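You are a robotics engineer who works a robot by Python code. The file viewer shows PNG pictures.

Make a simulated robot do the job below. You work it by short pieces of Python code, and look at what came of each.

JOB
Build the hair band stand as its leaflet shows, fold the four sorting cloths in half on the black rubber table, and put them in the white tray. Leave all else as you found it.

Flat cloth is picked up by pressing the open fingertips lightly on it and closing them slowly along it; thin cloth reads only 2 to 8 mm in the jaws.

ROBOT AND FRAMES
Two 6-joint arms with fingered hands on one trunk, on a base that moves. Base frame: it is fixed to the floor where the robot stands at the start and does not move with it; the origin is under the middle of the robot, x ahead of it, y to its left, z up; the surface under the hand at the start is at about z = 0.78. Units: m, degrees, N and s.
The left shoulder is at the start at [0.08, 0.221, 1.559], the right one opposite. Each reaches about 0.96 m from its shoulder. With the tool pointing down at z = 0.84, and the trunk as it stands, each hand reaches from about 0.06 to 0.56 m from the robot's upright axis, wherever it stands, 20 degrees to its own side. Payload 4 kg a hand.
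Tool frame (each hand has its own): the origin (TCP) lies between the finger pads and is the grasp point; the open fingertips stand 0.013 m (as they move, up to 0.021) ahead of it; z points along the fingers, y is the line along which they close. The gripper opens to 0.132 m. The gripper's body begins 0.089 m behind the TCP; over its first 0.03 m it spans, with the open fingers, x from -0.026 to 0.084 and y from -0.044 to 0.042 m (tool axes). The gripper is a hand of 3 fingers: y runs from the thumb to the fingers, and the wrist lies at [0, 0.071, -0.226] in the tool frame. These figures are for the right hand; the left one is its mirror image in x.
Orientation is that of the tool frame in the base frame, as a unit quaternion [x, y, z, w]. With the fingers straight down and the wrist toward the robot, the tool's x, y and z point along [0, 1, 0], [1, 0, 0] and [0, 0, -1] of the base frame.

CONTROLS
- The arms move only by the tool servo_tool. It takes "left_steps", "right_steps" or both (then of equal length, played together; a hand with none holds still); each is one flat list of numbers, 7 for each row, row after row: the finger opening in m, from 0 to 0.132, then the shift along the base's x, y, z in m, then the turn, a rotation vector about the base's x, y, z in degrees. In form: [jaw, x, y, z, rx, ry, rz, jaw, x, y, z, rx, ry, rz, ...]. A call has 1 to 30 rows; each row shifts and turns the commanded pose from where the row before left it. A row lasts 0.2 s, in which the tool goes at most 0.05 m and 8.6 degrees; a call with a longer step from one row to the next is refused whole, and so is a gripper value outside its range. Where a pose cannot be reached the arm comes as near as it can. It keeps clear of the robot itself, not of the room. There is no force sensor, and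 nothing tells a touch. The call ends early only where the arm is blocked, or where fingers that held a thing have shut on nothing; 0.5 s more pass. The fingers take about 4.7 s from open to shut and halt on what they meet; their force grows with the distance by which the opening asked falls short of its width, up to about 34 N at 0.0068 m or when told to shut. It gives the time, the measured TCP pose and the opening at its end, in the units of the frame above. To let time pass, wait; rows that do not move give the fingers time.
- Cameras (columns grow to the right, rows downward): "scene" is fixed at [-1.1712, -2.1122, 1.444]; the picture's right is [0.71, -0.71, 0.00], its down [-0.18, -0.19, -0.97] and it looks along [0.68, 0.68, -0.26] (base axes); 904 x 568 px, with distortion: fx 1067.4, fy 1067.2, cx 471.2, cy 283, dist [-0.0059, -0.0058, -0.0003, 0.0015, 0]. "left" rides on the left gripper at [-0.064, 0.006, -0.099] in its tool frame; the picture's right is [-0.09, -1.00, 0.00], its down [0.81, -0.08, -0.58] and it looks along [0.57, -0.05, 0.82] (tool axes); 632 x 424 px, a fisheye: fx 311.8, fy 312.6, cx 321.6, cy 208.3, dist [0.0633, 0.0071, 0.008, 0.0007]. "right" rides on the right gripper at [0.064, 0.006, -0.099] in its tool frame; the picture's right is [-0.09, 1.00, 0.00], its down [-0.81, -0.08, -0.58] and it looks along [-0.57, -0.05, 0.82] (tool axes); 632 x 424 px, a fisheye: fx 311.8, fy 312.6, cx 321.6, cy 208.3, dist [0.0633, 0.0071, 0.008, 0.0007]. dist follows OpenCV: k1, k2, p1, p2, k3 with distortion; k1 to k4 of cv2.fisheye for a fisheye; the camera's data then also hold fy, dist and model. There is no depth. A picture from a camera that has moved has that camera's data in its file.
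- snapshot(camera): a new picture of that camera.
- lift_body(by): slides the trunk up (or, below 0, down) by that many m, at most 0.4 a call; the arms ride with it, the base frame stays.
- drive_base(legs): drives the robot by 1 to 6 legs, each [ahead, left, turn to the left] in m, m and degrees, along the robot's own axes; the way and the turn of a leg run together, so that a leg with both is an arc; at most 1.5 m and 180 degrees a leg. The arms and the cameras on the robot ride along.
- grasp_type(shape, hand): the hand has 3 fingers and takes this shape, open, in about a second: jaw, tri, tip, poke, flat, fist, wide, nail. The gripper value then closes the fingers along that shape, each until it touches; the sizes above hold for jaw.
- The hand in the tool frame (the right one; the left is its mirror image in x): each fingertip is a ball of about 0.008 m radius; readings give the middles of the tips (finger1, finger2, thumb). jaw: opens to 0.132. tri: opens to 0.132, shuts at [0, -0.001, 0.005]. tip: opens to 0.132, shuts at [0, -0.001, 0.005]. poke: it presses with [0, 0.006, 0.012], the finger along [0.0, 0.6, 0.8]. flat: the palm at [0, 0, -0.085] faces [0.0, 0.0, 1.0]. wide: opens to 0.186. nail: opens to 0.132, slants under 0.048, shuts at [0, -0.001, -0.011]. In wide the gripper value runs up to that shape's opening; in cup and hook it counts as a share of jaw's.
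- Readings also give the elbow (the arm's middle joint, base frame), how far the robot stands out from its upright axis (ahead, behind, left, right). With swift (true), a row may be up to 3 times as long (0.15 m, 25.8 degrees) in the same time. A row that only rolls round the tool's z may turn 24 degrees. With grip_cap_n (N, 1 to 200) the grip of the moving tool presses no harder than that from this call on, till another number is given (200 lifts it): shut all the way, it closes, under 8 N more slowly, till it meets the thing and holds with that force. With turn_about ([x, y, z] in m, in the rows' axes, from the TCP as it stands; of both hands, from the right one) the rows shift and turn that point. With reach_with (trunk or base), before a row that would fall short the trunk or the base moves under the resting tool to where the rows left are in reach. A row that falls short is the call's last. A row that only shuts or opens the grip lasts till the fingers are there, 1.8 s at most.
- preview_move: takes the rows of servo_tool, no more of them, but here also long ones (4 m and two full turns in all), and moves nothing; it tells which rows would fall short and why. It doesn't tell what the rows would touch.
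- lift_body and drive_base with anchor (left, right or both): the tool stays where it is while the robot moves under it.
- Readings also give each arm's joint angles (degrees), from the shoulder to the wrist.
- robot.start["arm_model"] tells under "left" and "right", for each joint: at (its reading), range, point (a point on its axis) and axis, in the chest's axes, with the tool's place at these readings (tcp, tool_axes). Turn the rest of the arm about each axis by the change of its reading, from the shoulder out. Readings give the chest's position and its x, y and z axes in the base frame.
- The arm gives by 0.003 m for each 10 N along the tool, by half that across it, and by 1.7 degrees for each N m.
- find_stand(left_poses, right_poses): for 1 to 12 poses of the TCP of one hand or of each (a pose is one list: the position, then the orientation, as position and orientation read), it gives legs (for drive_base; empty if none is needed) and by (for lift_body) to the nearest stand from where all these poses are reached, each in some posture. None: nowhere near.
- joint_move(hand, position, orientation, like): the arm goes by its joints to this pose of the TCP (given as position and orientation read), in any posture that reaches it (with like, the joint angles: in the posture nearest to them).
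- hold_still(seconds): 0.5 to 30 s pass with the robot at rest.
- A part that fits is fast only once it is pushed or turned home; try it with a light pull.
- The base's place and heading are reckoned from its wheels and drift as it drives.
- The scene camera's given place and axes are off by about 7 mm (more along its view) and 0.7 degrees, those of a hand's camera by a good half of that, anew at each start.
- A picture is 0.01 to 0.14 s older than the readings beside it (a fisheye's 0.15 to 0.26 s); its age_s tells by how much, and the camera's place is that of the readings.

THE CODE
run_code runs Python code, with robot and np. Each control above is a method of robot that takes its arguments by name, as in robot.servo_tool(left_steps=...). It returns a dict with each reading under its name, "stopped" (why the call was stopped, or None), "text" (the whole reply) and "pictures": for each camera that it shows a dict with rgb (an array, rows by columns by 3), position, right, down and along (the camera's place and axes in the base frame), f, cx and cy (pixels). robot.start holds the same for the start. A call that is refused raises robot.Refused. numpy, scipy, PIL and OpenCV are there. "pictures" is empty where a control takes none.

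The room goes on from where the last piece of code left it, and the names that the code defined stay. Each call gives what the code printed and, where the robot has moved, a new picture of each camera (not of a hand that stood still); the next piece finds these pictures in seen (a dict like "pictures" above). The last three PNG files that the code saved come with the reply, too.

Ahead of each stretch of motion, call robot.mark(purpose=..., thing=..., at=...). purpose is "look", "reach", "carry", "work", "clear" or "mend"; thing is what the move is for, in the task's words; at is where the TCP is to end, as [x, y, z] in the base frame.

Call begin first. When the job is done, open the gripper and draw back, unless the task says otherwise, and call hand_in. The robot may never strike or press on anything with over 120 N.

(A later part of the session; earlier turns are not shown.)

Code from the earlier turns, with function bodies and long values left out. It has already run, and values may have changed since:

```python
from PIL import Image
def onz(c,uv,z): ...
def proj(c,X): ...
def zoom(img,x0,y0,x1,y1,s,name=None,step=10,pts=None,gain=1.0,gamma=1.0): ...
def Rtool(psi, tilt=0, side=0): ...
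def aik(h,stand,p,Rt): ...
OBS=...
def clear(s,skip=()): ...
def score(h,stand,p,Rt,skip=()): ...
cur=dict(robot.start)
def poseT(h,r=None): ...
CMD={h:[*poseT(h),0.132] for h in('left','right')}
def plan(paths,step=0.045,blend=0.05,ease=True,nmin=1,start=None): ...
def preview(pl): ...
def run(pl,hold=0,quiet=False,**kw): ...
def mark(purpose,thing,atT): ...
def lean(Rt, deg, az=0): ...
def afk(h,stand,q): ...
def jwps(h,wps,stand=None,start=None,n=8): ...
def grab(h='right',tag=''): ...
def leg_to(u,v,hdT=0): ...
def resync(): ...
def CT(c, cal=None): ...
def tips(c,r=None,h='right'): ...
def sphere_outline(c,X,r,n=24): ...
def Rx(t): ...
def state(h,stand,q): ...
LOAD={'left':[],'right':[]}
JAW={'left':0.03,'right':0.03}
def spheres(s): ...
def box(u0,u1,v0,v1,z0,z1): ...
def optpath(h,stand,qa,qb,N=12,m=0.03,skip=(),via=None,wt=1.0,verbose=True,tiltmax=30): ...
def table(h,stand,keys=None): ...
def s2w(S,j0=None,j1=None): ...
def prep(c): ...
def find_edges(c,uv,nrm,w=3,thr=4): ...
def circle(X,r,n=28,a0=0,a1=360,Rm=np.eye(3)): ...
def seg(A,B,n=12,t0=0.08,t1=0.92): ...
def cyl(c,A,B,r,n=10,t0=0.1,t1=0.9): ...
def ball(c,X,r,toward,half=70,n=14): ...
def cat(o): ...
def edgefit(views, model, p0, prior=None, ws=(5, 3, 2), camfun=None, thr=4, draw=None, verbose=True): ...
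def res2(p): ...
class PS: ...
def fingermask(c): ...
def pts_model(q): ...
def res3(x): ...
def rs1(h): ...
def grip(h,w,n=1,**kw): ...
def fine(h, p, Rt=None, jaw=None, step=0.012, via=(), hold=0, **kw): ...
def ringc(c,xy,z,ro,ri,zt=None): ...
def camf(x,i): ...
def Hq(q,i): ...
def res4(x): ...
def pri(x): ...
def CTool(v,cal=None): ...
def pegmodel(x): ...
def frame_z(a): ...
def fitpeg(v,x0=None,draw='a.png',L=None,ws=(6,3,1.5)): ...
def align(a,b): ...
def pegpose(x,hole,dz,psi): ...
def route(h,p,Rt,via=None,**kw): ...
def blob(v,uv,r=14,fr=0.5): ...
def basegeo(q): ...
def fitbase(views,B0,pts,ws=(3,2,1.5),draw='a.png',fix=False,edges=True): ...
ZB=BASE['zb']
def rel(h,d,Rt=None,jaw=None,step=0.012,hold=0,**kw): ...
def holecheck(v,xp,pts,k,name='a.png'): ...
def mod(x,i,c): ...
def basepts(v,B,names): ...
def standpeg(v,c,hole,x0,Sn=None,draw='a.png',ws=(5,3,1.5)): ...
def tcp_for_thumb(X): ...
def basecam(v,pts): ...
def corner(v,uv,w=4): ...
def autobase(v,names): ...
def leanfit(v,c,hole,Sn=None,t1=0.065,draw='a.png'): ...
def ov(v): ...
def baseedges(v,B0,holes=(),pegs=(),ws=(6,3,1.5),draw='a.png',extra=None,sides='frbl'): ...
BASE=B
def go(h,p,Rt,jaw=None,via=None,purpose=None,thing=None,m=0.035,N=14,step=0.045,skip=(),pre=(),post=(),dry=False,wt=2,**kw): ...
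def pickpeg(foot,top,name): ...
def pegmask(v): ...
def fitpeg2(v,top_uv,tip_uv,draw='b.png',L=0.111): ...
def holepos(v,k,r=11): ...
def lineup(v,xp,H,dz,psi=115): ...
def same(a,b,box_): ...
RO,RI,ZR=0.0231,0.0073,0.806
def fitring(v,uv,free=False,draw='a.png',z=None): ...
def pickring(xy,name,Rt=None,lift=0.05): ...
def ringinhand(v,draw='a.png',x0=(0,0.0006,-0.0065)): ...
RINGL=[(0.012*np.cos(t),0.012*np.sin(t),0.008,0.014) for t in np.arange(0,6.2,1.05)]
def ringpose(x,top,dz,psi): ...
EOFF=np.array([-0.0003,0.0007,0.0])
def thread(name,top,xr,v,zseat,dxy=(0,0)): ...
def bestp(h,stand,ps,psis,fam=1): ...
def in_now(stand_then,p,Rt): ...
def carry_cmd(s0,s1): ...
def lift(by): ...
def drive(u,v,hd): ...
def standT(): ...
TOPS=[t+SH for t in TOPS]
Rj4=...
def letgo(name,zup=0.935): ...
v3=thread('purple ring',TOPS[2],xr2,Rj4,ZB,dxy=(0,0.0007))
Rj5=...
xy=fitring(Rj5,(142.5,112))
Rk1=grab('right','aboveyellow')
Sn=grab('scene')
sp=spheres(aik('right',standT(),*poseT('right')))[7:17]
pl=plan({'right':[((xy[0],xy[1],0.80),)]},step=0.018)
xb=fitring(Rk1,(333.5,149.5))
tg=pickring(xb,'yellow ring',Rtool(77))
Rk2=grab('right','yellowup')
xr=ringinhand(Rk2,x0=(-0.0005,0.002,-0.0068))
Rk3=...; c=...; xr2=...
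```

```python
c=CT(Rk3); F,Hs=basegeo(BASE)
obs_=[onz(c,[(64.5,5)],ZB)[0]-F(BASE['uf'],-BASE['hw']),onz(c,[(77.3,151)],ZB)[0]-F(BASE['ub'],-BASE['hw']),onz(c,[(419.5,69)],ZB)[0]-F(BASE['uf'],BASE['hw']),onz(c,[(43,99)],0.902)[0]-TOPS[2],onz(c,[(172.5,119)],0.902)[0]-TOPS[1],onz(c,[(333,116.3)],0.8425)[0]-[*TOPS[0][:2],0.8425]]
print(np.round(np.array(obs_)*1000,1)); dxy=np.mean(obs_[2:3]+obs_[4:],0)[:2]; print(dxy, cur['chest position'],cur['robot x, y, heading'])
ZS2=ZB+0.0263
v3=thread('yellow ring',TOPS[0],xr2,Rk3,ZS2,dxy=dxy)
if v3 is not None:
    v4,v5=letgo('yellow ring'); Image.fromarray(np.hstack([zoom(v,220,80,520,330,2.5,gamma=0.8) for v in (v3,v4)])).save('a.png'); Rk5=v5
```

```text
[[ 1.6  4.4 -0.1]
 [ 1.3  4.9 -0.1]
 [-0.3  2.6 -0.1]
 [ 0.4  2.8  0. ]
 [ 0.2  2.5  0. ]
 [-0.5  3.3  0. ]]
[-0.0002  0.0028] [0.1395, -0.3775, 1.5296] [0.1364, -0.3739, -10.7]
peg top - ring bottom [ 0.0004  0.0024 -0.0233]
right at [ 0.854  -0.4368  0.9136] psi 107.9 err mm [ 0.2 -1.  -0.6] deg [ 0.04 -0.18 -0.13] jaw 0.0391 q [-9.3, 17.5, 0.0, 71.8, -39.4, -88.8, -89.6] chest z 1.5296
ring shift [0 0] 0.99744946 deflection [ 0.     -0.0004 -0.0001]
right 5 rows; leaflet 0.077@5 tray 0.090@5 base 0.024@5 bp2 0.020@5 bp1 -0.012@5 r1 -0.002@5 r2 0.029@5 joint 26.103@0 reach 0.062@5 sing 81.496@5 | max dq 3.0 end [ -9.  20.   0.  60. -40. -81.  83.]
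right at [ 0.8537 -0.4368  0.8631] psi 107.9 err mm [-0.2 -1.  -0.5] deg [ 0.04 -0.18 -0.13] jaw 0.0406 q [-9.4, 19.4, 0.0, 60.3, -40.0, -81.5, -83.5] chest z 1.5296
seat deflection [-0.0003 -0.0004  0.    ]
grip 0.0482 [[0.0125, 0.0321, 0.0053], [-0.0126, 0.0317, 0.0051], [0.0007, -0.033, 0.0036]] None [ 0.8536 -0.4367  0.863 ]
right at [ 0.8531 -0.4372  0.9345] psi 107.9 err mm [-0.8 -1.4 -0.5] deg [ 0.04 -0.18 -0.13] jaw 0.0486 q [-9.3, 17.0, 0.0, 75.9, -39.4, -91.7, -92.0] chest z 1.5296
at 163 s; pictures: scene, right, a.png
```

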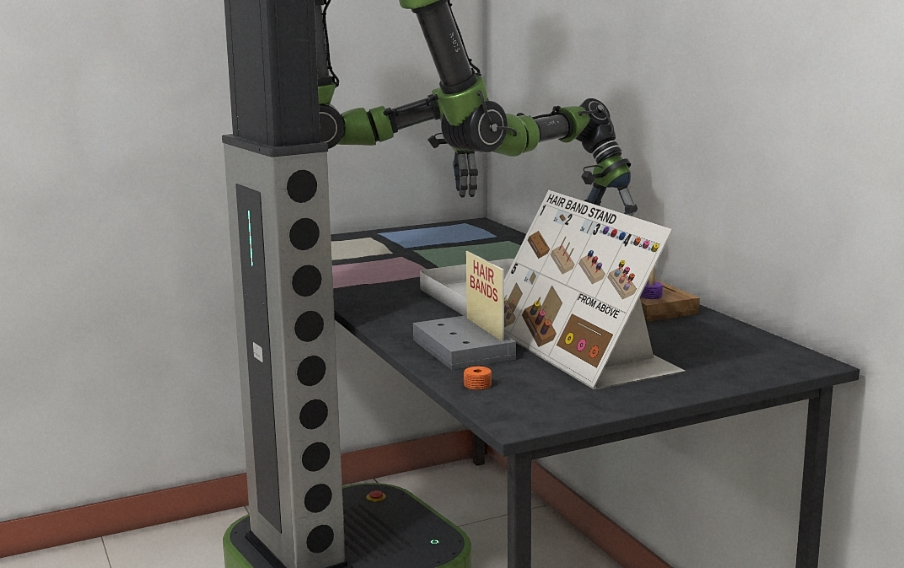

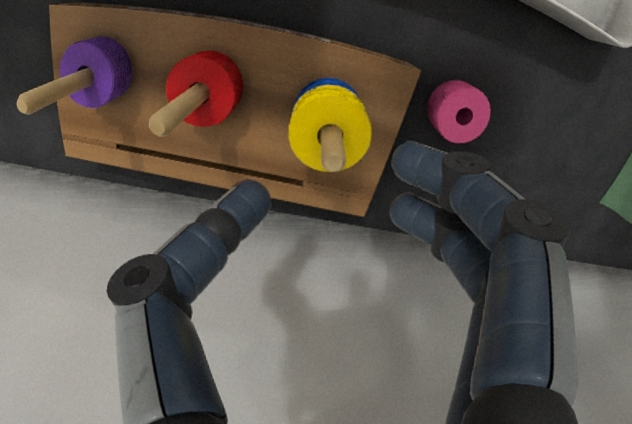

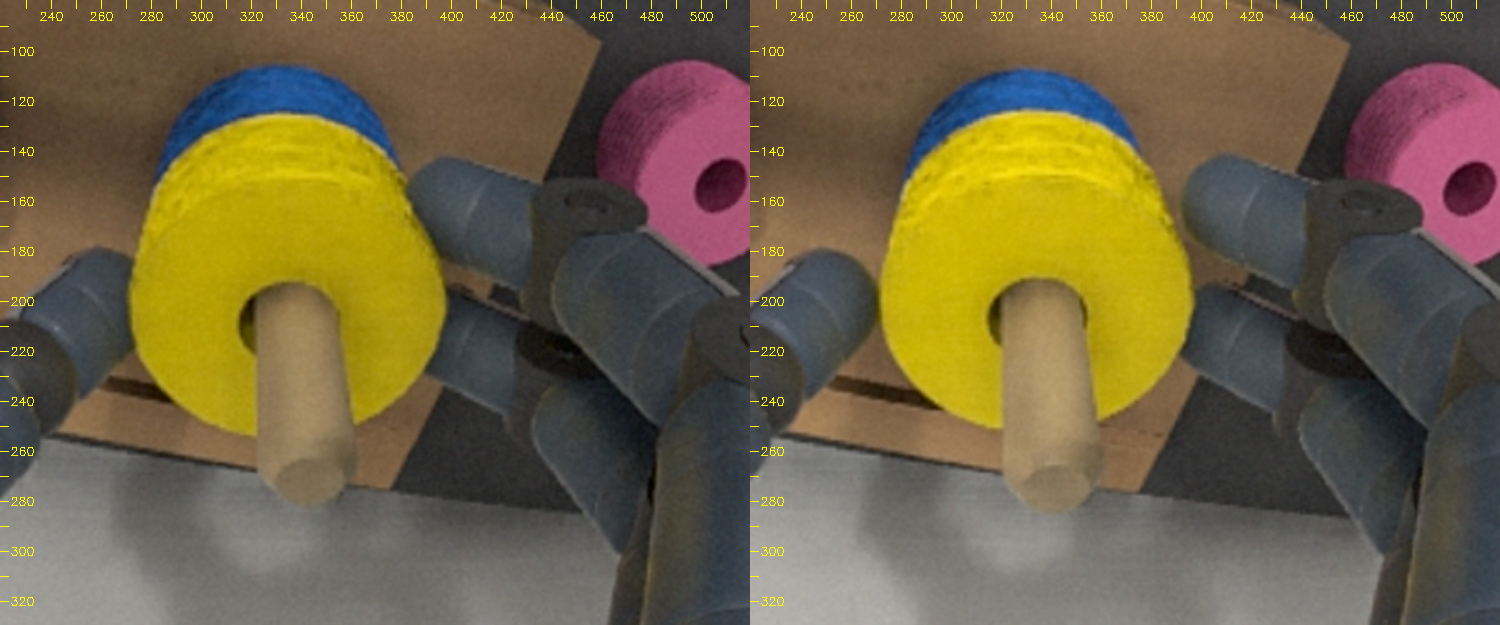

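```python
xy=fitring(Rk5,(464.5,116.5))
OBS['r1']=box(0.831,0.878,-0.459,-0.412,0.8,0.869); OBS['base']=box(0.807,0.941,-0.665,-0.379,0.78,0.817); LOAD['right']=[]; JAW['right']=0.06
for psi in (130,140,150,160,170):
    s_=aik('right',standT(),(xy[0],xy[1],0.80),Rtool(psi))
    if s_: print(psi,np.round(s_['q']),round(s_['d'],4),{k:round(x,3) for k,x in clear(s_,('table',)).items() if x<0.05})
go('right',(xy[0],xy[1],0.85),Rtool(158),0.062,purpose='reach',thing='pink ring',N=10,m=0.028,step=0.04)
Rl1=grab('right','abovepink'); print(proj(CT(Rl1),[xy[0],xy[1],ZR]))
```

```text
edges 33 median px 0.09 90% 0.30
ring [ 0.8338 -0.3277  0.806   0.7799  0.0232  0.0073]
130 [-22.  27.   0.  37. -44. -64.  79.] 0.7036 {'tray': np.float64(0.035), 'base': np.float64(0.005), 'bp1': np.float64(0.047), 'r1': np.float64(0.028)}
140 [-22.  23.   0.  43. -44. -59.  89.] 0.6953 {'tray': np.float64(0.03), 'base': np.float64(0.01), 'r1': np.float64(0.035)}
150 [-21.  20.   0.  47. -43. -53.  99.] 0.6876 {'tray': np.float64(0.026), 'base': np.float64(0.017), 'bp1': np.float64(0.048), 'r1': np.float64(0.039)}
160 [-20.  18.   0.  50. -40. -47. 109.] 0.6809 {'tray': np.float64(0.024), 'base': np.float64(0.024), 'bp1': np.float64(0.036), 'r1': np.float64(0.032)}
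170 [-19.  16.   0.  53. -35. -42. 122.] 0.6752 {'tray': np.float64(0.024), 'base': np.float64(0.032), 'bp1': np.float64(0.026), 'r1': np.float64(0.026)}
cost 0.004 len 0.15 jlen [11.  4.  0. 10.  5. 35. 24.] base 0.040 bp1 0.028 r1 0.028 joint 26.596
right 9 rows; leaflet 0.092@0 wall 0.084@5 tray 0.045@9 base 0.038@9 bp2 0.043@0 bp1 0.027@2 r1 0.028@6 r2 0.083@0 joint 23.302@0 reach 0.076@9 sing 57.095@9 | max dq 5.0 end [-20.  15.   0.  65. -36. -57. 116.]
right at [ 0.8338 -0.3285  0.8496] psi 157.7 err mm [-0.  -0.8 -0.4] deg [ 0.08 -0.08 -0.33] jaw 0.0618 q [-20.1, 14.3, 0.0, 65.2, -36.2, -57.0, -115.4] chest z 1.5296
[[327.6467 153.2263]]
at 165 s; pictures: scene, right, a.png
```

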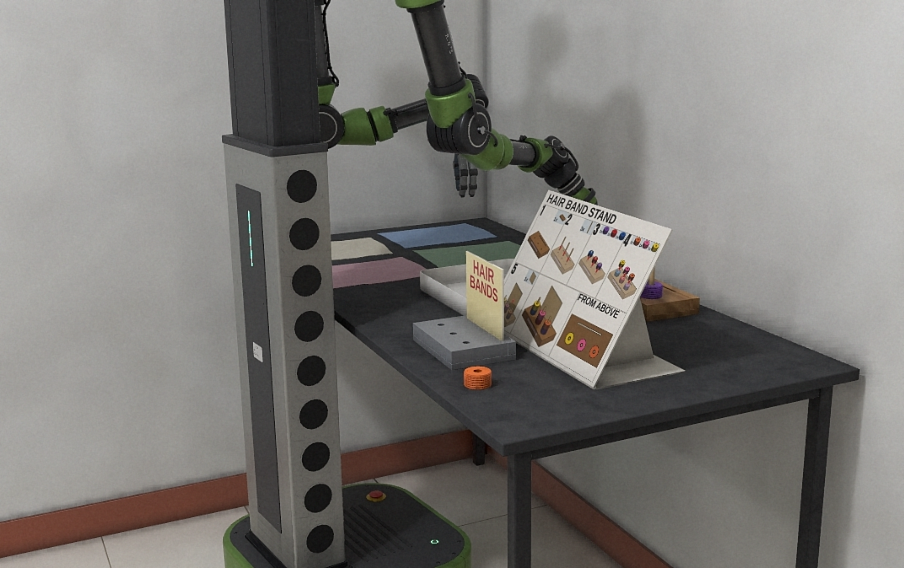

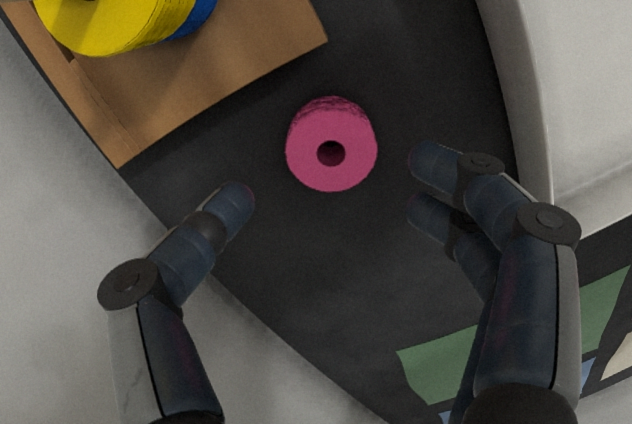

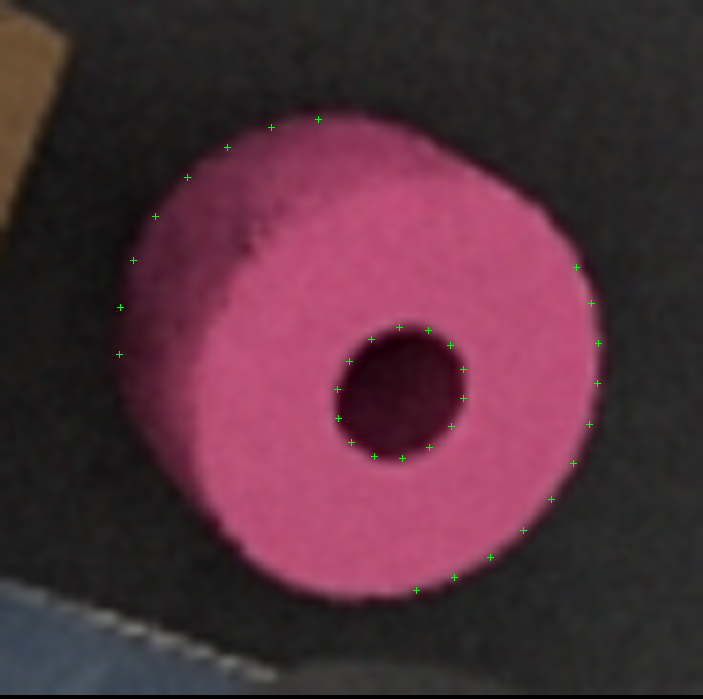

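```python
import time
print(poseT('right'), standT())
xb=fitring(Rl1,(331,152.5)); print(xb)
print(LOAD,JAW,RINGL)
```

```text
(array([ 0.8338, -0.3285,  0.8496]), array([[-0.3799, -0.925 ,  0.0015],
       [-0.925 ,  0.3799,  0.0014],
       [-0.0018, -0.0008, -1.    ]])) (0.2519593964253836, -0.3119323503262761, 1.5296, 8.2)
edges 36 median px 0.16 90% 0.56
ring [ 0.8324 -0.327   0.806   0.7799  0.0229  0.0073]
[ 0.8324 -0.327   0.806   0.7799  0.0229  0.0073]
{'left': [], 'right': []} {'left': 0.03, 'right': 0.06} [(np.float64(0.012), np.float64(0.0), 0.008, 0.014), (np.float64(0.005970852574700723), np.float64(0.010409078707128204), 0.008, 0.014), (np.float64(-0.006058153255198291), np.float64(0.010358512399786485), 0.008, 0.014), (np.float64(-0.011999575901656104), np.float64(-0.00010088696840578876), 0.008, 0.014), (np.float64(-0.005883129856088393), np.float64(-0.010458909268963059), 0.008, 0.014), (np.float64(0.006145025726902089), np.float64(-0.010307213921119104), 0.008, 0.014)]
at 165 s; pictures: a.png
```

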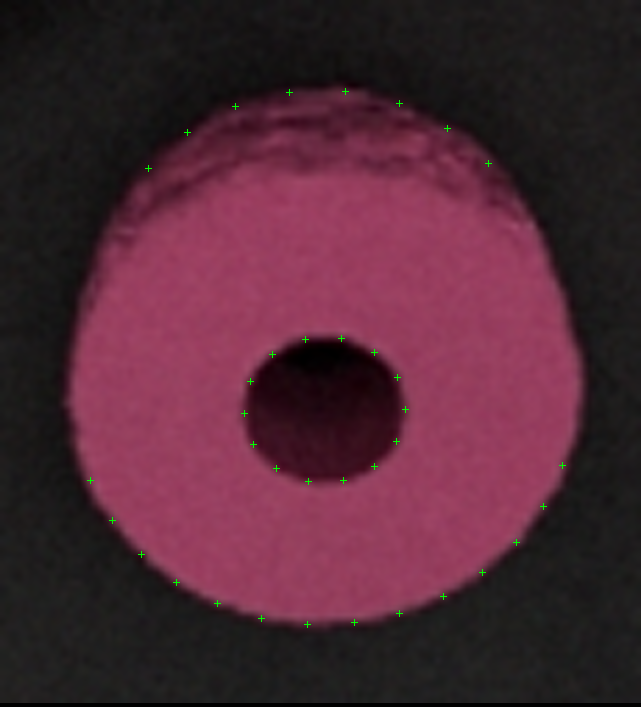

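```python
tg=pickring(xb,'pink ring')
v=grab('right','pink gripped'); xr=ringinhand(v)
for psi in (80,90,100,110):
    p,Rt=ringpose(xr,TOPS[1],0.024,psi); print(psi,score('right',standT(),p,Rt,skip=('table','base','bp1','bp2','bp3','r1','r2','r3'))[::2])
```

```text
right 3 rows; tray 0.024@3 base 0.024@3 bp1 0.040@3 r1 0.034@3 joint 47.942@3 reach 0.040@3 sing 48.725@3 | max dq 6.0 end [-20.  19.   0.  50. -41. -49. 107.]
right at [ 0.8326 -0.3273  0.7997] psi 157.6 err mm [-0.4 -0.8 -0.7] deg [ 0.08 -0.08 -0.43] jaw 0.0576 q [-20.3, 18.2, 0.0, 50.6, -41.3, -48.8, -106.7] chest z 1.5296
grip 0.0395 [[0.0124, 0.0264, 0.0056], [-0.0115, 0.0259, 0.0047], [-0.0008, -0.0281, 0.0031]] None [ 0.8325 -0.3272  0.7998]
edges 49 median px 0.24 90% 0.75
ring top in hand [ 0.0001  0.0016 -0.0068] tilt [ 0.1416 -0.4738] sd [0.0001 0.0001 0.0002 0.0047 0.0066]
80 (np.float64(0.034093643693916306), 'joint')
90 (np.float64(0.05036311997549019), 'joint')
100 (np.float64(0.06739053293201726), 'joint')
110 (np.float64(0.07380418643778663), 'leaflet')
at 168 s; pictures: scene, right, a.png
```

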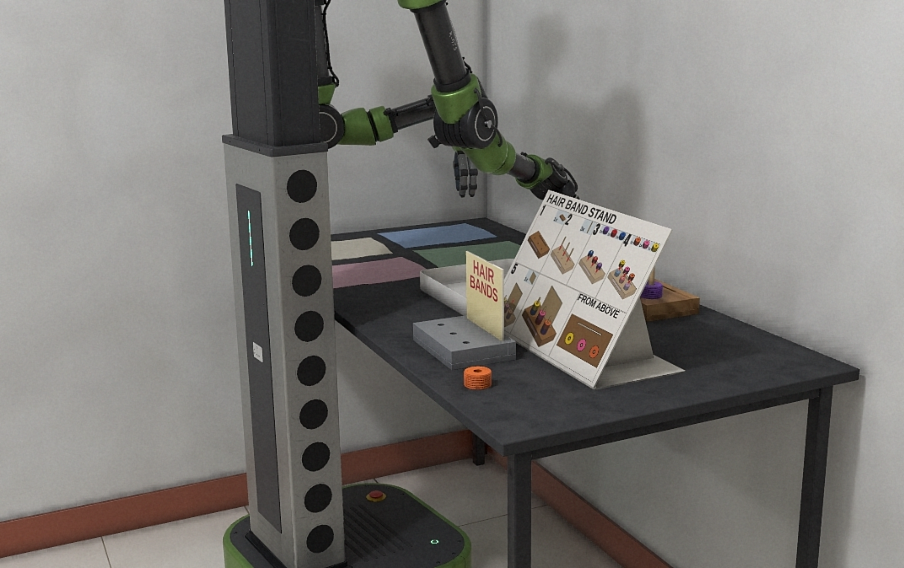

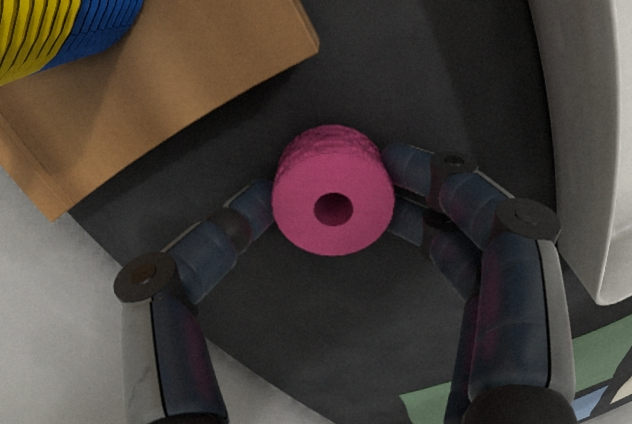

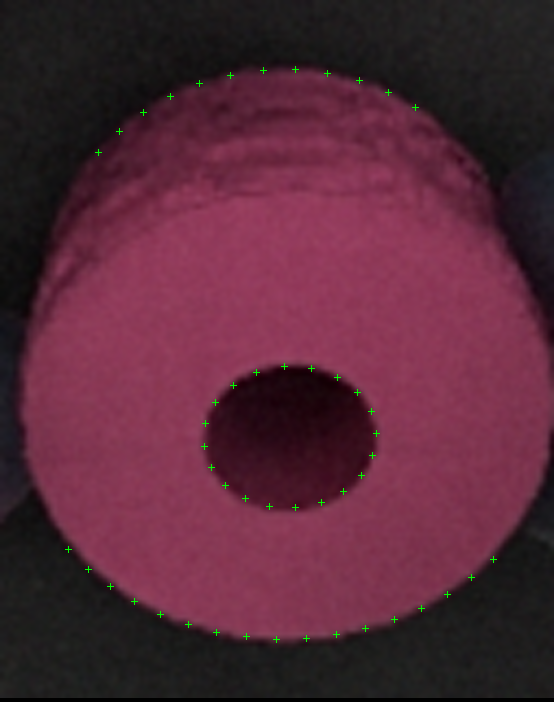

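```python
LOAD['right']=RINGL; JAW['right']=0.04
top=np.array(TOPS[1]); print(top)
p,Rt=ringpose(xr,top+[0,0.002,0],0.024,108)
p0=CMD['right'][0].copy()
pl=go('right',p,Rt,purpose='carry',thing='pink ring',pre=[(p0+[0,0,0.05],)],m=0.028,skip=('bp2',))
vP=grab('right','pink over peg'); xr2=ringinhand(vP,x0=xr[:3])
c=CT(vP)
pts=[proj(c,np.array(t)[None])[0] for t in TOPS]
print(pts)
zoom(vP,150,0,520,260,3,'b.png',pts=np.array(pts),step=20)
```

```text
[ 0.8509 -0.5223  0.902 ]
cost 0.006 len 0.25 jlen [21.  1.  0. 20.  3. 31. 14.] base 0.038 bp1 0.028 r1 0.036 joint 27.494
right 10 rows; leaflet 0.074@10 tray 0.028@0 base 0.027@0 bp3 0.056@10 bp1 0.027@6 r1 0.034@0 r2 0.081@10 r3 0.093@10 joint 26.974@10 reach 0.040@0 sing 48.744@0 | max dq 9.0 end [  0.  14.   0.  82. -39. -88. 101.]
right at [ 0.8513 -0.5226  0.9454] psi 107.8 err mm [-0.2 -1.  -0.3] deg [ 0.04  0.21 -0.25] jaw 0.0394 q [0.4, 13.8, 0.0, 82.2, -39.0, -88.2, -101.6] chest z 1.5296
edges 48 median px 0.27 90% 0.72
ring top in hand [-0.0001  0.0011 -0.0066] tilt [ 0.2487 -0.7463] sd [0.0001 0.0001 0.0002 0.0051 0.0068]
[array([470.7075, 190.0223]), array([328.4963, 151.8536]), array([166.9757, 118.9655])]
at 170 s; pictures: scene, right, a.png, b.png
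```

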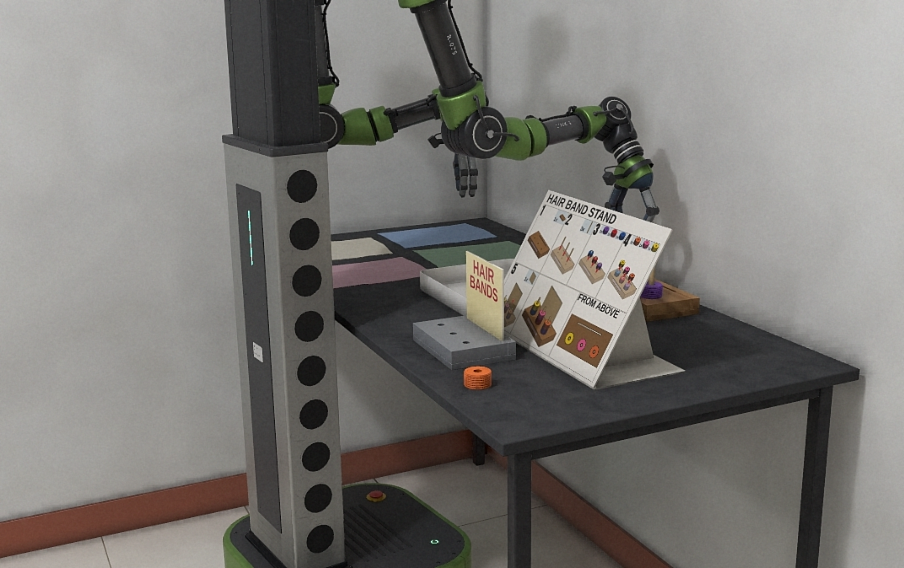

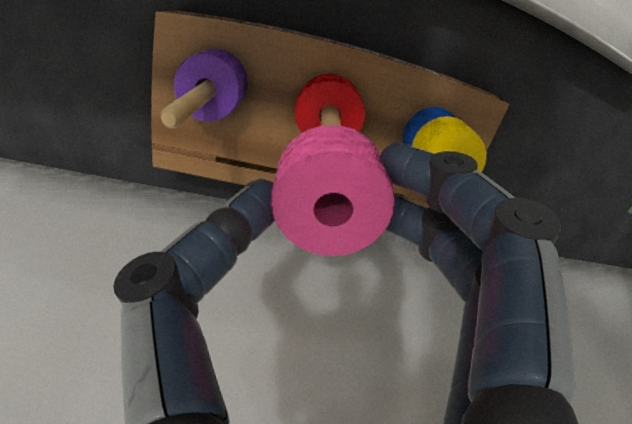

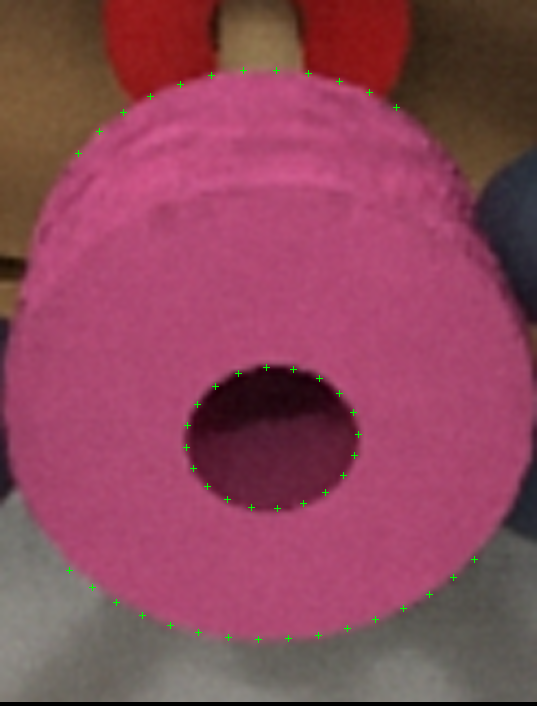

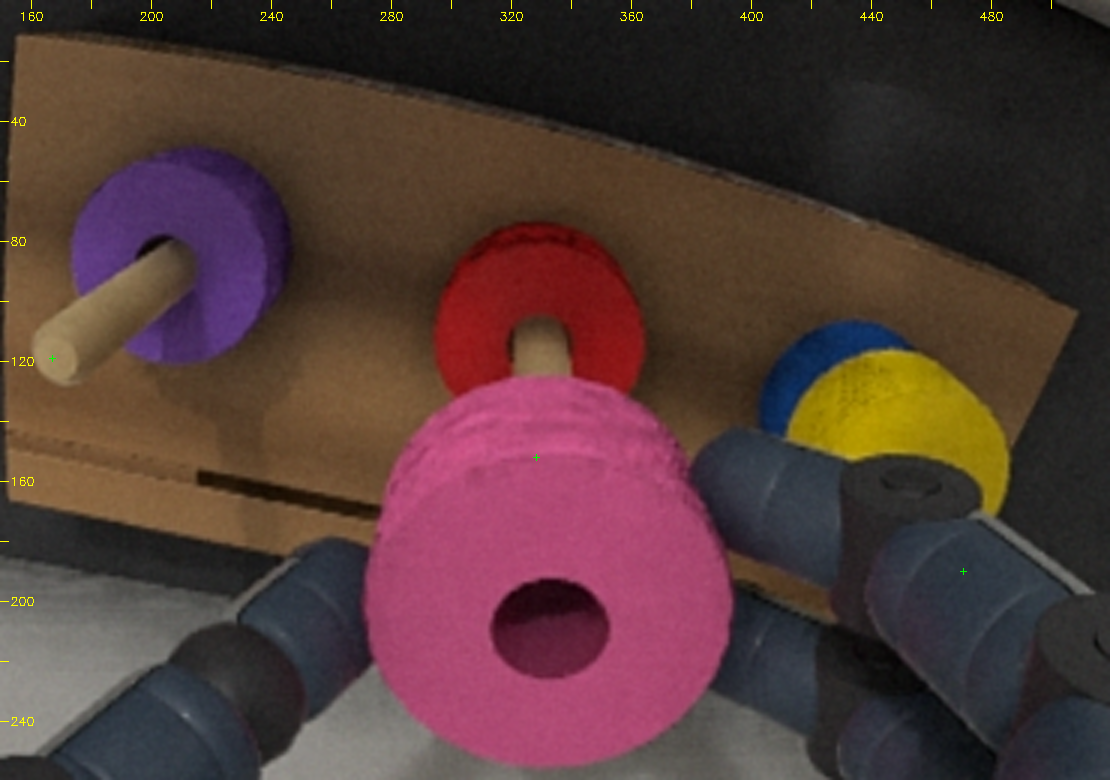

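```python
t3=onz(c,np.array([[168.3,119.7]]),0.902)[0]; print(t3-np.array(TOPS[2]))
for z in (0.845,0.86,0.87): print(proj(c,np.array([[TOPS[1][0],TOPS[1][1],z]]))[0])
d3=t3-np.array(TOPS[2]); dxy=(d3[0]*0.5,d3[1]*0.5+0.0004); print(dxy)
v3=thread('pink ring',TOPS[1],xr2,vP,ZS2,dxy)
if v3 is not None:
    a,b=letgo('pink ring'); LOAD['right']=[]; JAW['right']=0.06; vPd=b
```

```text
[0.0003 0.0007 0.    ]
[326.8159 116.4164]
[327.1771 123.9176]
[327.4456 129.5336]
(np.float64(0.00014481117929388), np.float64(0.00077145302440722))
peg top - ring bottom [ 0.0001  0.0003 -0.0236]
right at [ 0.8516 -0.5223  0.9125] psi 107.9 err mm [-0.  -0.9 -0.7] deg [ 0.04  0.21 -0.13] jaw 0.0394 q [0.4, 14.2, 0.0, 76.2, -39.3, -83.8, -98.1] chest z 1.5296
ring shift [0 0] 0.9959586 deflection [ 0.0002  0.     -0.0003]
right 5 rows; leaflet 0.045@5 tray 0.087@5 base 0.024@5 bp3 0.020@5 bp2 -0.011@1 bp1 0.012@5 r1 0.012@5 r2 -0.002@5 r3 0.028@5 joint 31.226@0 reach 0.077@5 sing 76.630@5 | max dq 3.0 end [  0.  16.   0.  65. -40. -77.  92.]
right at [ 0.8512 -0.5224  0.862 ] psi 107.9 err mm [-0.4 -1.  -0.6] deg [ 0.04  0.21 -0.13] jaw 0.0398 q [0.4, 15.8, 0.0, 65.4, -40.3, -76.7, -92.1] chest z 1.5296
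seat deflection [-0.0002 -0.0001 -0.0002]
grip 0.0478 [[0.0118, 0.0322, 0.0053], [-0.0119, 0.0324, 0.0049], [0.0016, -0.0331, 0.0037]] None [ 0.8513 -0.5223  0.862 ]
right at [ 0.8511 -0.5224  0.9348] psi 107.9 err mm [-0.6 -1.  -0.2] deg [ 0.08  0.1  -0.13] jaw 0.0481 q [0.4, 13.8, 0.0, 80.4, -39.0, -86.8, -100.5] chest z 1.5296
at 176 s; pictures: scene, right
```

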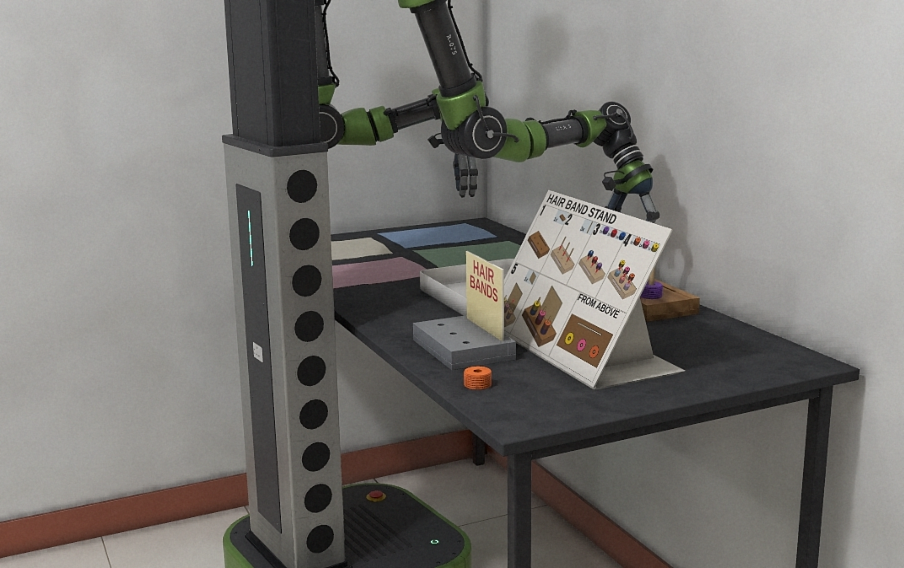

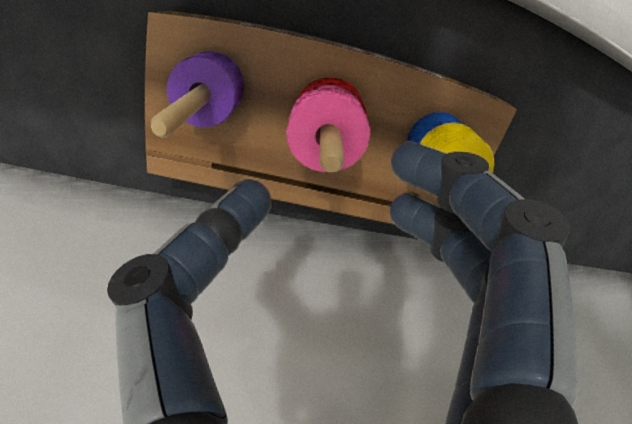

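```python
st=standT(); JAW['right']=0.06
print(list(OBS))
for psi in range(-30,120,10):
    for tl,az in ((0,0),):
        out=[]
        for z in (0.80,0.85):
            sc,s,k=score('right',st,[0.3365,-0.824,z],lean(Rtool(psi),tl,az),skip=('table',))
            out.append('%.3f %s q %s'%(sc,k,np.round(s['q']) if s else None))
        print(psi,' | '.join(out))
print(aik('right',st,*CMD['right'][:2])['q'])
```

```text
['leaflet', 'lsup', 'wall', 'lwall', 'sign', 'table', 'tray', 'holder', 'base', 'bp3', 'bp2', 'bp1', 'r1', 'r2', 'r3']
-30 0.044 joint q [ 92.  -2.   0.  77. -32. -99.  52.] | 0.026 joint q [  92.   -5.    0.   88.  -33. -106.   57.]
-20 0.047 joint q [ 91.  -4.   0.  79. -35. -94.  59.] | 0.040 joint q [  91.   -6.    0.   90.  -36. -102.   65.]
-10 0.050 joint q [ 90.  -6.   0.  81. -37. -89.  67.] | 0.050 joint q [ 90.  -8.   0.  92. -38. -96.  72.]
0 0.052 joint q [ 90.  -8.   0.  82. -40. -83.  74.] | 0.052 joint q [ 90. -10.   0.  93. -39. -90.  79.]
10 0.051 holder q [ 90. -10.   0.  84. -41. -77.  81.] | 0.052 joint q [ 90. -12.   0.  95. -40. -84.  87.]
20 0.044 holder q [ 90. -11.   0.  86. -42. -71.  89.] | 0.051 joint q [ 90. -14.   0.  96. -40. -77.  94.]
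30 0.037 holder q [ 91. -13.   0.  87. -41. -64.  97.] | 0.049 joint q [ 91. -15.   0.  98. -39. -70. 103.]
40 0.031 holder q [ 92. -15.   0.  89. -40. -56. 106.] | 0.045 joint q [ 92. -17.   0.  99. -37. -63. 112.]
50 0.027 holder q [ 94. -16.   0.  90. -36. -49. 117.] | 0.040 joint q [ 94. -19.   0. 100. -33. -56. 123.]
60 0.024 holder q [ 96. -17.   0.  90. -30. -42. 131.] | 0.033 joint q [ 96. -20.   0. 101. -27. -50. 136.]
70 0.022 holder q [ 99. -18.   0.  91. -21. -37. 148.] | 0.025 joint q [ 99. -20.   0. 102. -18. -45. 152.]
80 0.010 joint q [102. -18.   0.  91.  -8. -34. 169.] | 0.005 joint q [102. -21.   0. 102.  -6. -42. 170.]
90 0.007 joint q [ 105.  -18.    0.   91.    7.  -34. -169.] | 0.005 joint q [ 105.  -21.    0.  102.    6.  -42. -170.]
100 -0.002 joint q [ 108.  -18.    0.   91.   21.  -37. -148.] | -0.002 joint q [ 108.  -20.    0.  102.   18.  -45. -152.]
110 -0.010 joint q [ 110.  -17.    0.   90.   30.  -42. -131.] | -0.010 joint q [ 110.  -20.    0.  101.   26.  -50. -136.]
[  0.2539  13.9612   0.      80.0327 -38.8247 -86.6805 100.2665]
at 176 s; pictures: none, as the robot has not moved
```

```python
t0=time.time()
p0=CMD['right'][0].copy()
pl=go('right',[0.3365,-0.824,0.855],Rtool(20),jaw=0.064,purpose='reach',thing='orange ring',via=[([0.62,-0.55,1.13],Rtool(95)),([0.42,-0.75,1.10],Rtool(45))],m=0.04,N=16,dry=True,skip=('bp2','r2'))
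print(time.time()-t0)
```

```text
cost 0.052 len 0.75 jlen [90. 32.  0. 91.  4. 48. 37.] leaflet 0.039 sign 0.040 bp3 0.048 col 0.041 joint 8.942
right 19 rows; leaflet 0.038@8 lsup 0.066@13 sign 0.039@16 holder 0.060@19 bp3 0.041@1 bp1 0.038@0 r1 0.057@0 r3 0.083@0 col 0.041@14 joint 8.963@8 sing 77.565@19 | max dq 8.0 end [ 90. -14.   0.  97. -40. -78.  95.]
every row is in reach
right fingertips at the last pose, as now bent (base frame): [[0.083, -0.877, 0.849], [0.083, -0.901, 0.849], [0.018, -0.89, 0.85]]
[[  0.852  -0.521   0.935 108.      0.247]
 [  0.841  -0.533   0.947 106.547   0.286]
 [  0.823  -0.553   0.967 103.952   0.427]
 [  0.8    -0.577   0.994 100.644   1.042]
 [  0.776  -0.601   1.019  97.235   2.088]
 [  0.751  -0.625   1.044  93.671   3.485]
 [  0.724  -0.648   1.067  89.853   5.125]
 [  0.694  -0.672   1.087  85.611   6.761]
 [  0.66   -0.695   1.098  80.71    7.747]
 [  0.624  -0.717   1.095  74.815   7.278]
 [  0.589  -0.736   1.08   68.519   5.749]
 [  0.557  -0.753   1.058  62.114   4.081]
 [  0.526  -0.768   1.032  55.741   2.773]
 [  0.496  -0.782   1.005  49.444   2.019]
 [  0.466  -0.794   0.977  43.27    1.724]
 [  0.436  -0.804   0.949  37.308   1.564]
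 [  0.406  -0.812   0.92   31.713   1.319]
 [  0.375  -0.818   0.891  26.412   0.894]
 [  0.35   -0.822   0.868  22.297   0.347]
 [  0.337  -0.824   0.855  20.      0.   ]]
1.4010717868804932
at 176 s; pictures: scene
```

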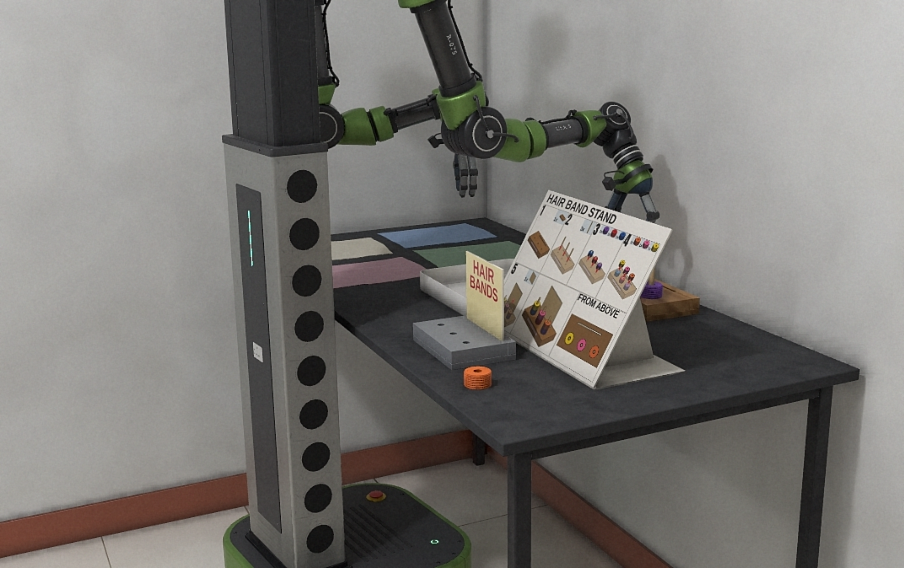

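```python
pl=go('right',[0.3365,-0.824,0.855],Rtool(20),jaw=0.064,purpose='reach',thing='orange ring',via=[([0.62,-0.55,1.13],Rtool(95)),([0.42,-0.75,1.10],Rtool(45))],m=0.047,N=16,skip=('bp2','r2'))
Ro=grab('right','over orange'); c=CT(Ro); print(proj(c,np.array([[0.3365,-0.824,0.806]])))
```

```text
cost 0.054 len 0.76 jlen [90. 30.  0. 92.  4. 48. 42.] leaflet 0.046 sign 0.047 bp3 0.049 col 0.047 joint 8.926
right 19 rows; leaflet 0.045@8 lsup 0.072@13 sign 0.046@16 holder 0.060@19 bp3 0.041@1 bp1 0.038@0 r1 0.057@0 r3 0.083@0 col 0.047@14 joint 8.935@8 sing 77.565@19 | max dq 8.0 end [ 90. -14.   0.  97. -40. -78.  95.]
right at [ 0.3355 -0.8247  0.8543] psi 19.8 err mm [-1.  -0.7 -0.7] deg [-0.15 -0.05 -0.21] jaw 0.0625 q [90.1, -13.8, 0.0, 97.4, -40.1, -77.3, -94.7] chest z 1.5296
[[331.1308 145.3884]]
at 180 s; pictures: scene, right
```

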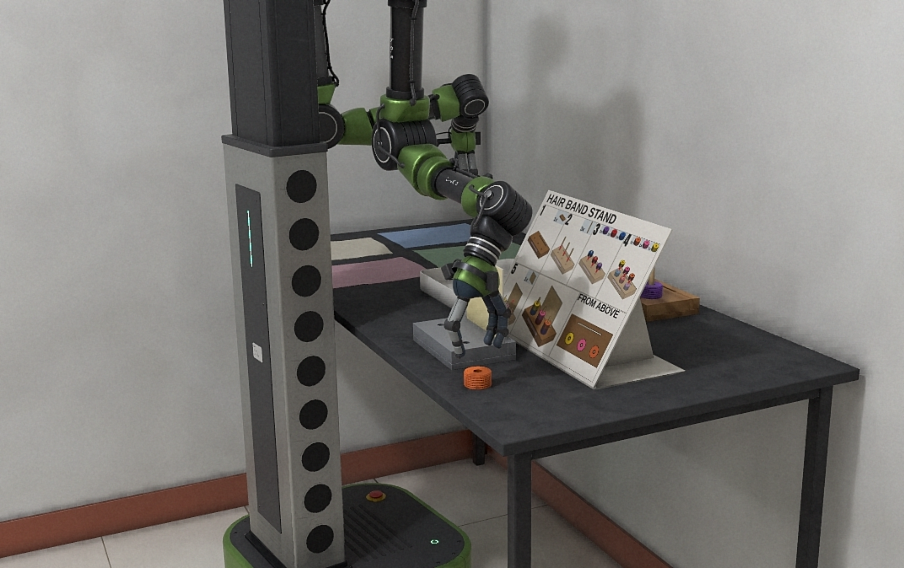

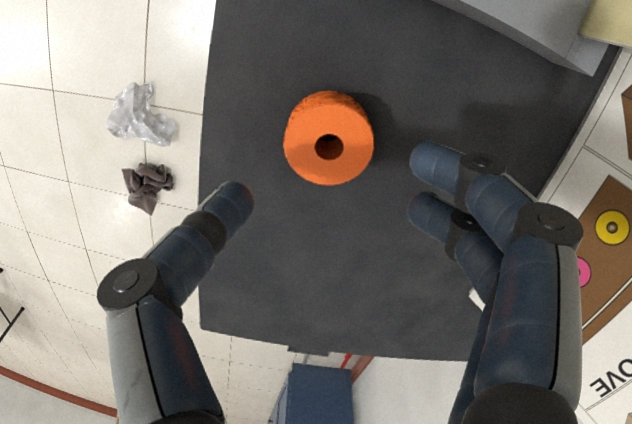

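```python
xb=fitring(Ro,(329,146.5),draw=None)
assert np.hypot(xb[0]-0.3365,xb[1]+0.824)<0.006
tg=pickring(xb,'orange ring')
v=grab('right','orange gripped'); xr=ringinhand(v)
LOAD['right']=RINGL; JAW['right']=0.04
for psi in (70,80,90,100,110):
    out=[]
    for dz in (0.024,-0.06):
        p,Rt=ringpose(xr,TOPS[2],dz,psi); sc=score('right',standT(),p,Rt,skip=('table','base','bp1','bp2','bp3','r1','r2','r3')); out.append((round(sc[0],3),sc[2]))
    print(psi,out)
```

```text
edges 36 median px 0.14 90% 0.33
ring [ 0.3355 -0.8251  0.806   0.7788  0.023   0.0073]
right 5 rows; sign 0.062@5 holder 0.045@5 col 0.061@0 joint 17.255@3 sing 70.774@5 | max dq 3.0 end [ 90. -11.   0.  86. -42. -71.  89.]
right at [ 0.3351 -0.8259  0.8007] psi 19.8 err mm [-0.8 -1.3 -0. ] deg [-0.26 -0.   -0.21] jaw 0.0578 q [90.2, -11.2, 0.0, 85.7, -41.9, -70.4, -88.6] chest z 1.5296
grip 0.04 [[0.0115, 0.0276, 0.0055], [-0.0126, 0.0266, 0.0052], [0.0003, -0.027, 0.003]] None [ 0.335  -0.8256  0.8006]
edges 48 median px 0.17 90% 0.53
ring top in hand [-0.0006  0.0014 -0.006 ] tilt [ 0.4439 -0.448 ] sd [0.0001 0.0001 0.0002 0.0046 0.0066]
70 [(np.float64(0.035), 'joint'), (np.float64(0.051), 'leaflet')]
80 [(np.float64(0.051), 'joint'), (np.float64(0.047), 'leaflet')]
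90 [(np.float64(0.068), 'joint'), (np.float64(0.043), 'leaflet')]
100 [(np.float64(0.07), 'leaflet'), (np.float64(0.039), 'leaflet')]
110 [(np.float64(0.072), 'leaflet'), (np.float64(0.035), 'leaflet')]
at 183 s; pictures: scene, right, a.png
```

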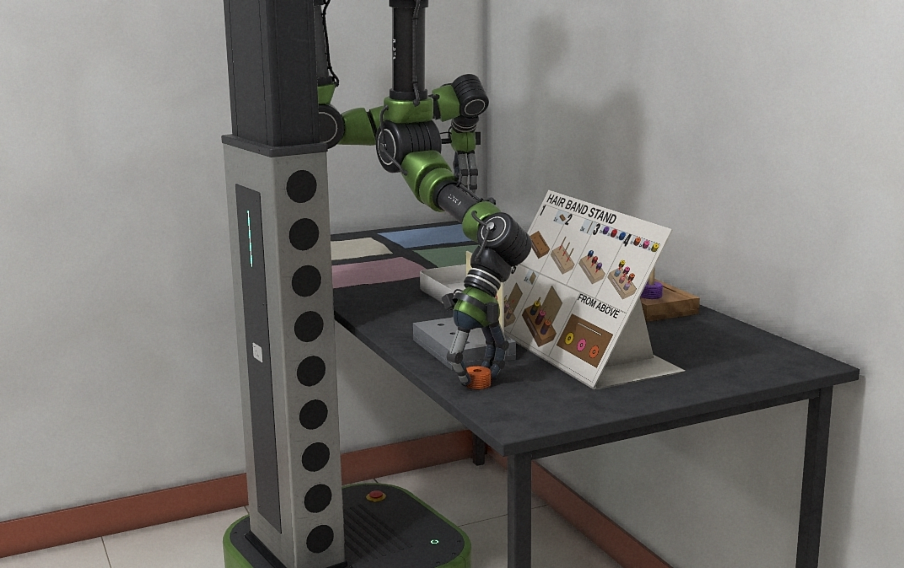

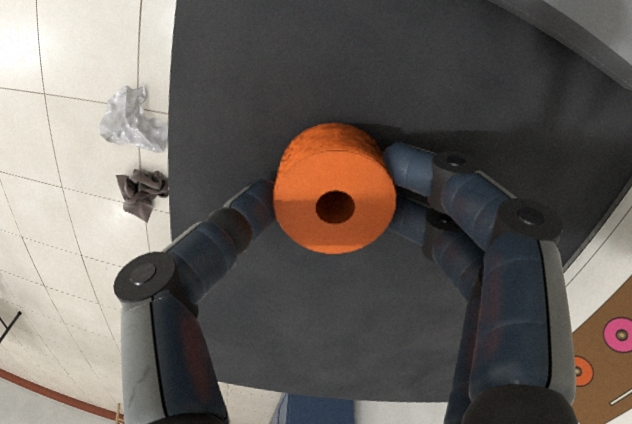

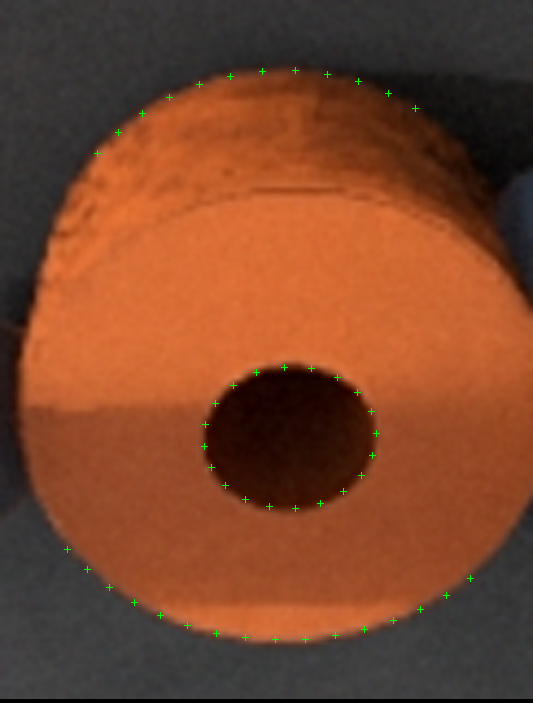

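```python
p,Rt=ringpose(xr,np.array(TOPS[2])+[0.0003,0.0015,0],0.024,88)
p0=CMD['right'][0].copy()
pl=go('right',p,Rt,purpose='carry',thing='orange ring',pre=[(p0+[0,0,0.045],)],via=[([0.45,-0.79,1.05],Rtool(40)),([0.66,-0.70,1.13],Rtool(75))],m=0.047,N=16,skip=('bp3','r3'))
vO=grab('right','orange over peg'); xr2=ringinhand(vO,x0=xr[:3],draw=None)
c=CT(vO)
pts=[proj(c,np.array(t)[None])[0] for t in TOPS]+[proj(c,np.array([[TOPS[2][0],TOPS[2][1],z]]))[0] for z in (0.843,0.855)]
print(pts)
zoom(vO,240,20,600,280,3,'b.png',pts=np.array(pts),step=20)
```

```text
cost 0.051 len 0.73 jlen [80. 33.  0. 89.  5. 42. 50.] leaflet 0.046 sign 0.047 col 0.049 joint 8.914
right 19 rows; leaflet 0.045@12 lsup 0.072@7 sign 0.046@4 holder 0.047@0 bp2 0.054@19 r2 0.094@19 col 0.049@5 joint 8.897@12 sing 70.757@0 | max dq 9.0 end [ 10.  17.   0.  78. -40. -94.  93.]
right at [ 0.8485 -0.6072  0.9455] psi 87.7 err mm [-0.1 -0.7 -1. ] deg [-0.03 -0.21 -0.3 ] jaw 0.0398 q [10.2, 16.3, 0.0, 78.7, -39.9, -93.6, -92.7] chest z 1.5296
edges 48 median px 0.19 90% 0.70
ring top in hand [ 0.0002  0.0015 -0.0057] tilt [ 0.7919 -0.5627] sd [0.0001 0.0001 0.0002 0.0046 0.0067]
[array([604.893 , 139.5085]), array([487.6079, 141.1282]), array([329.8319, 152.0781]), array([327.9822, 114.9978]), array([328.2837, 120.9303])]
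at 188 s; pictures: scene, right, b.png
```

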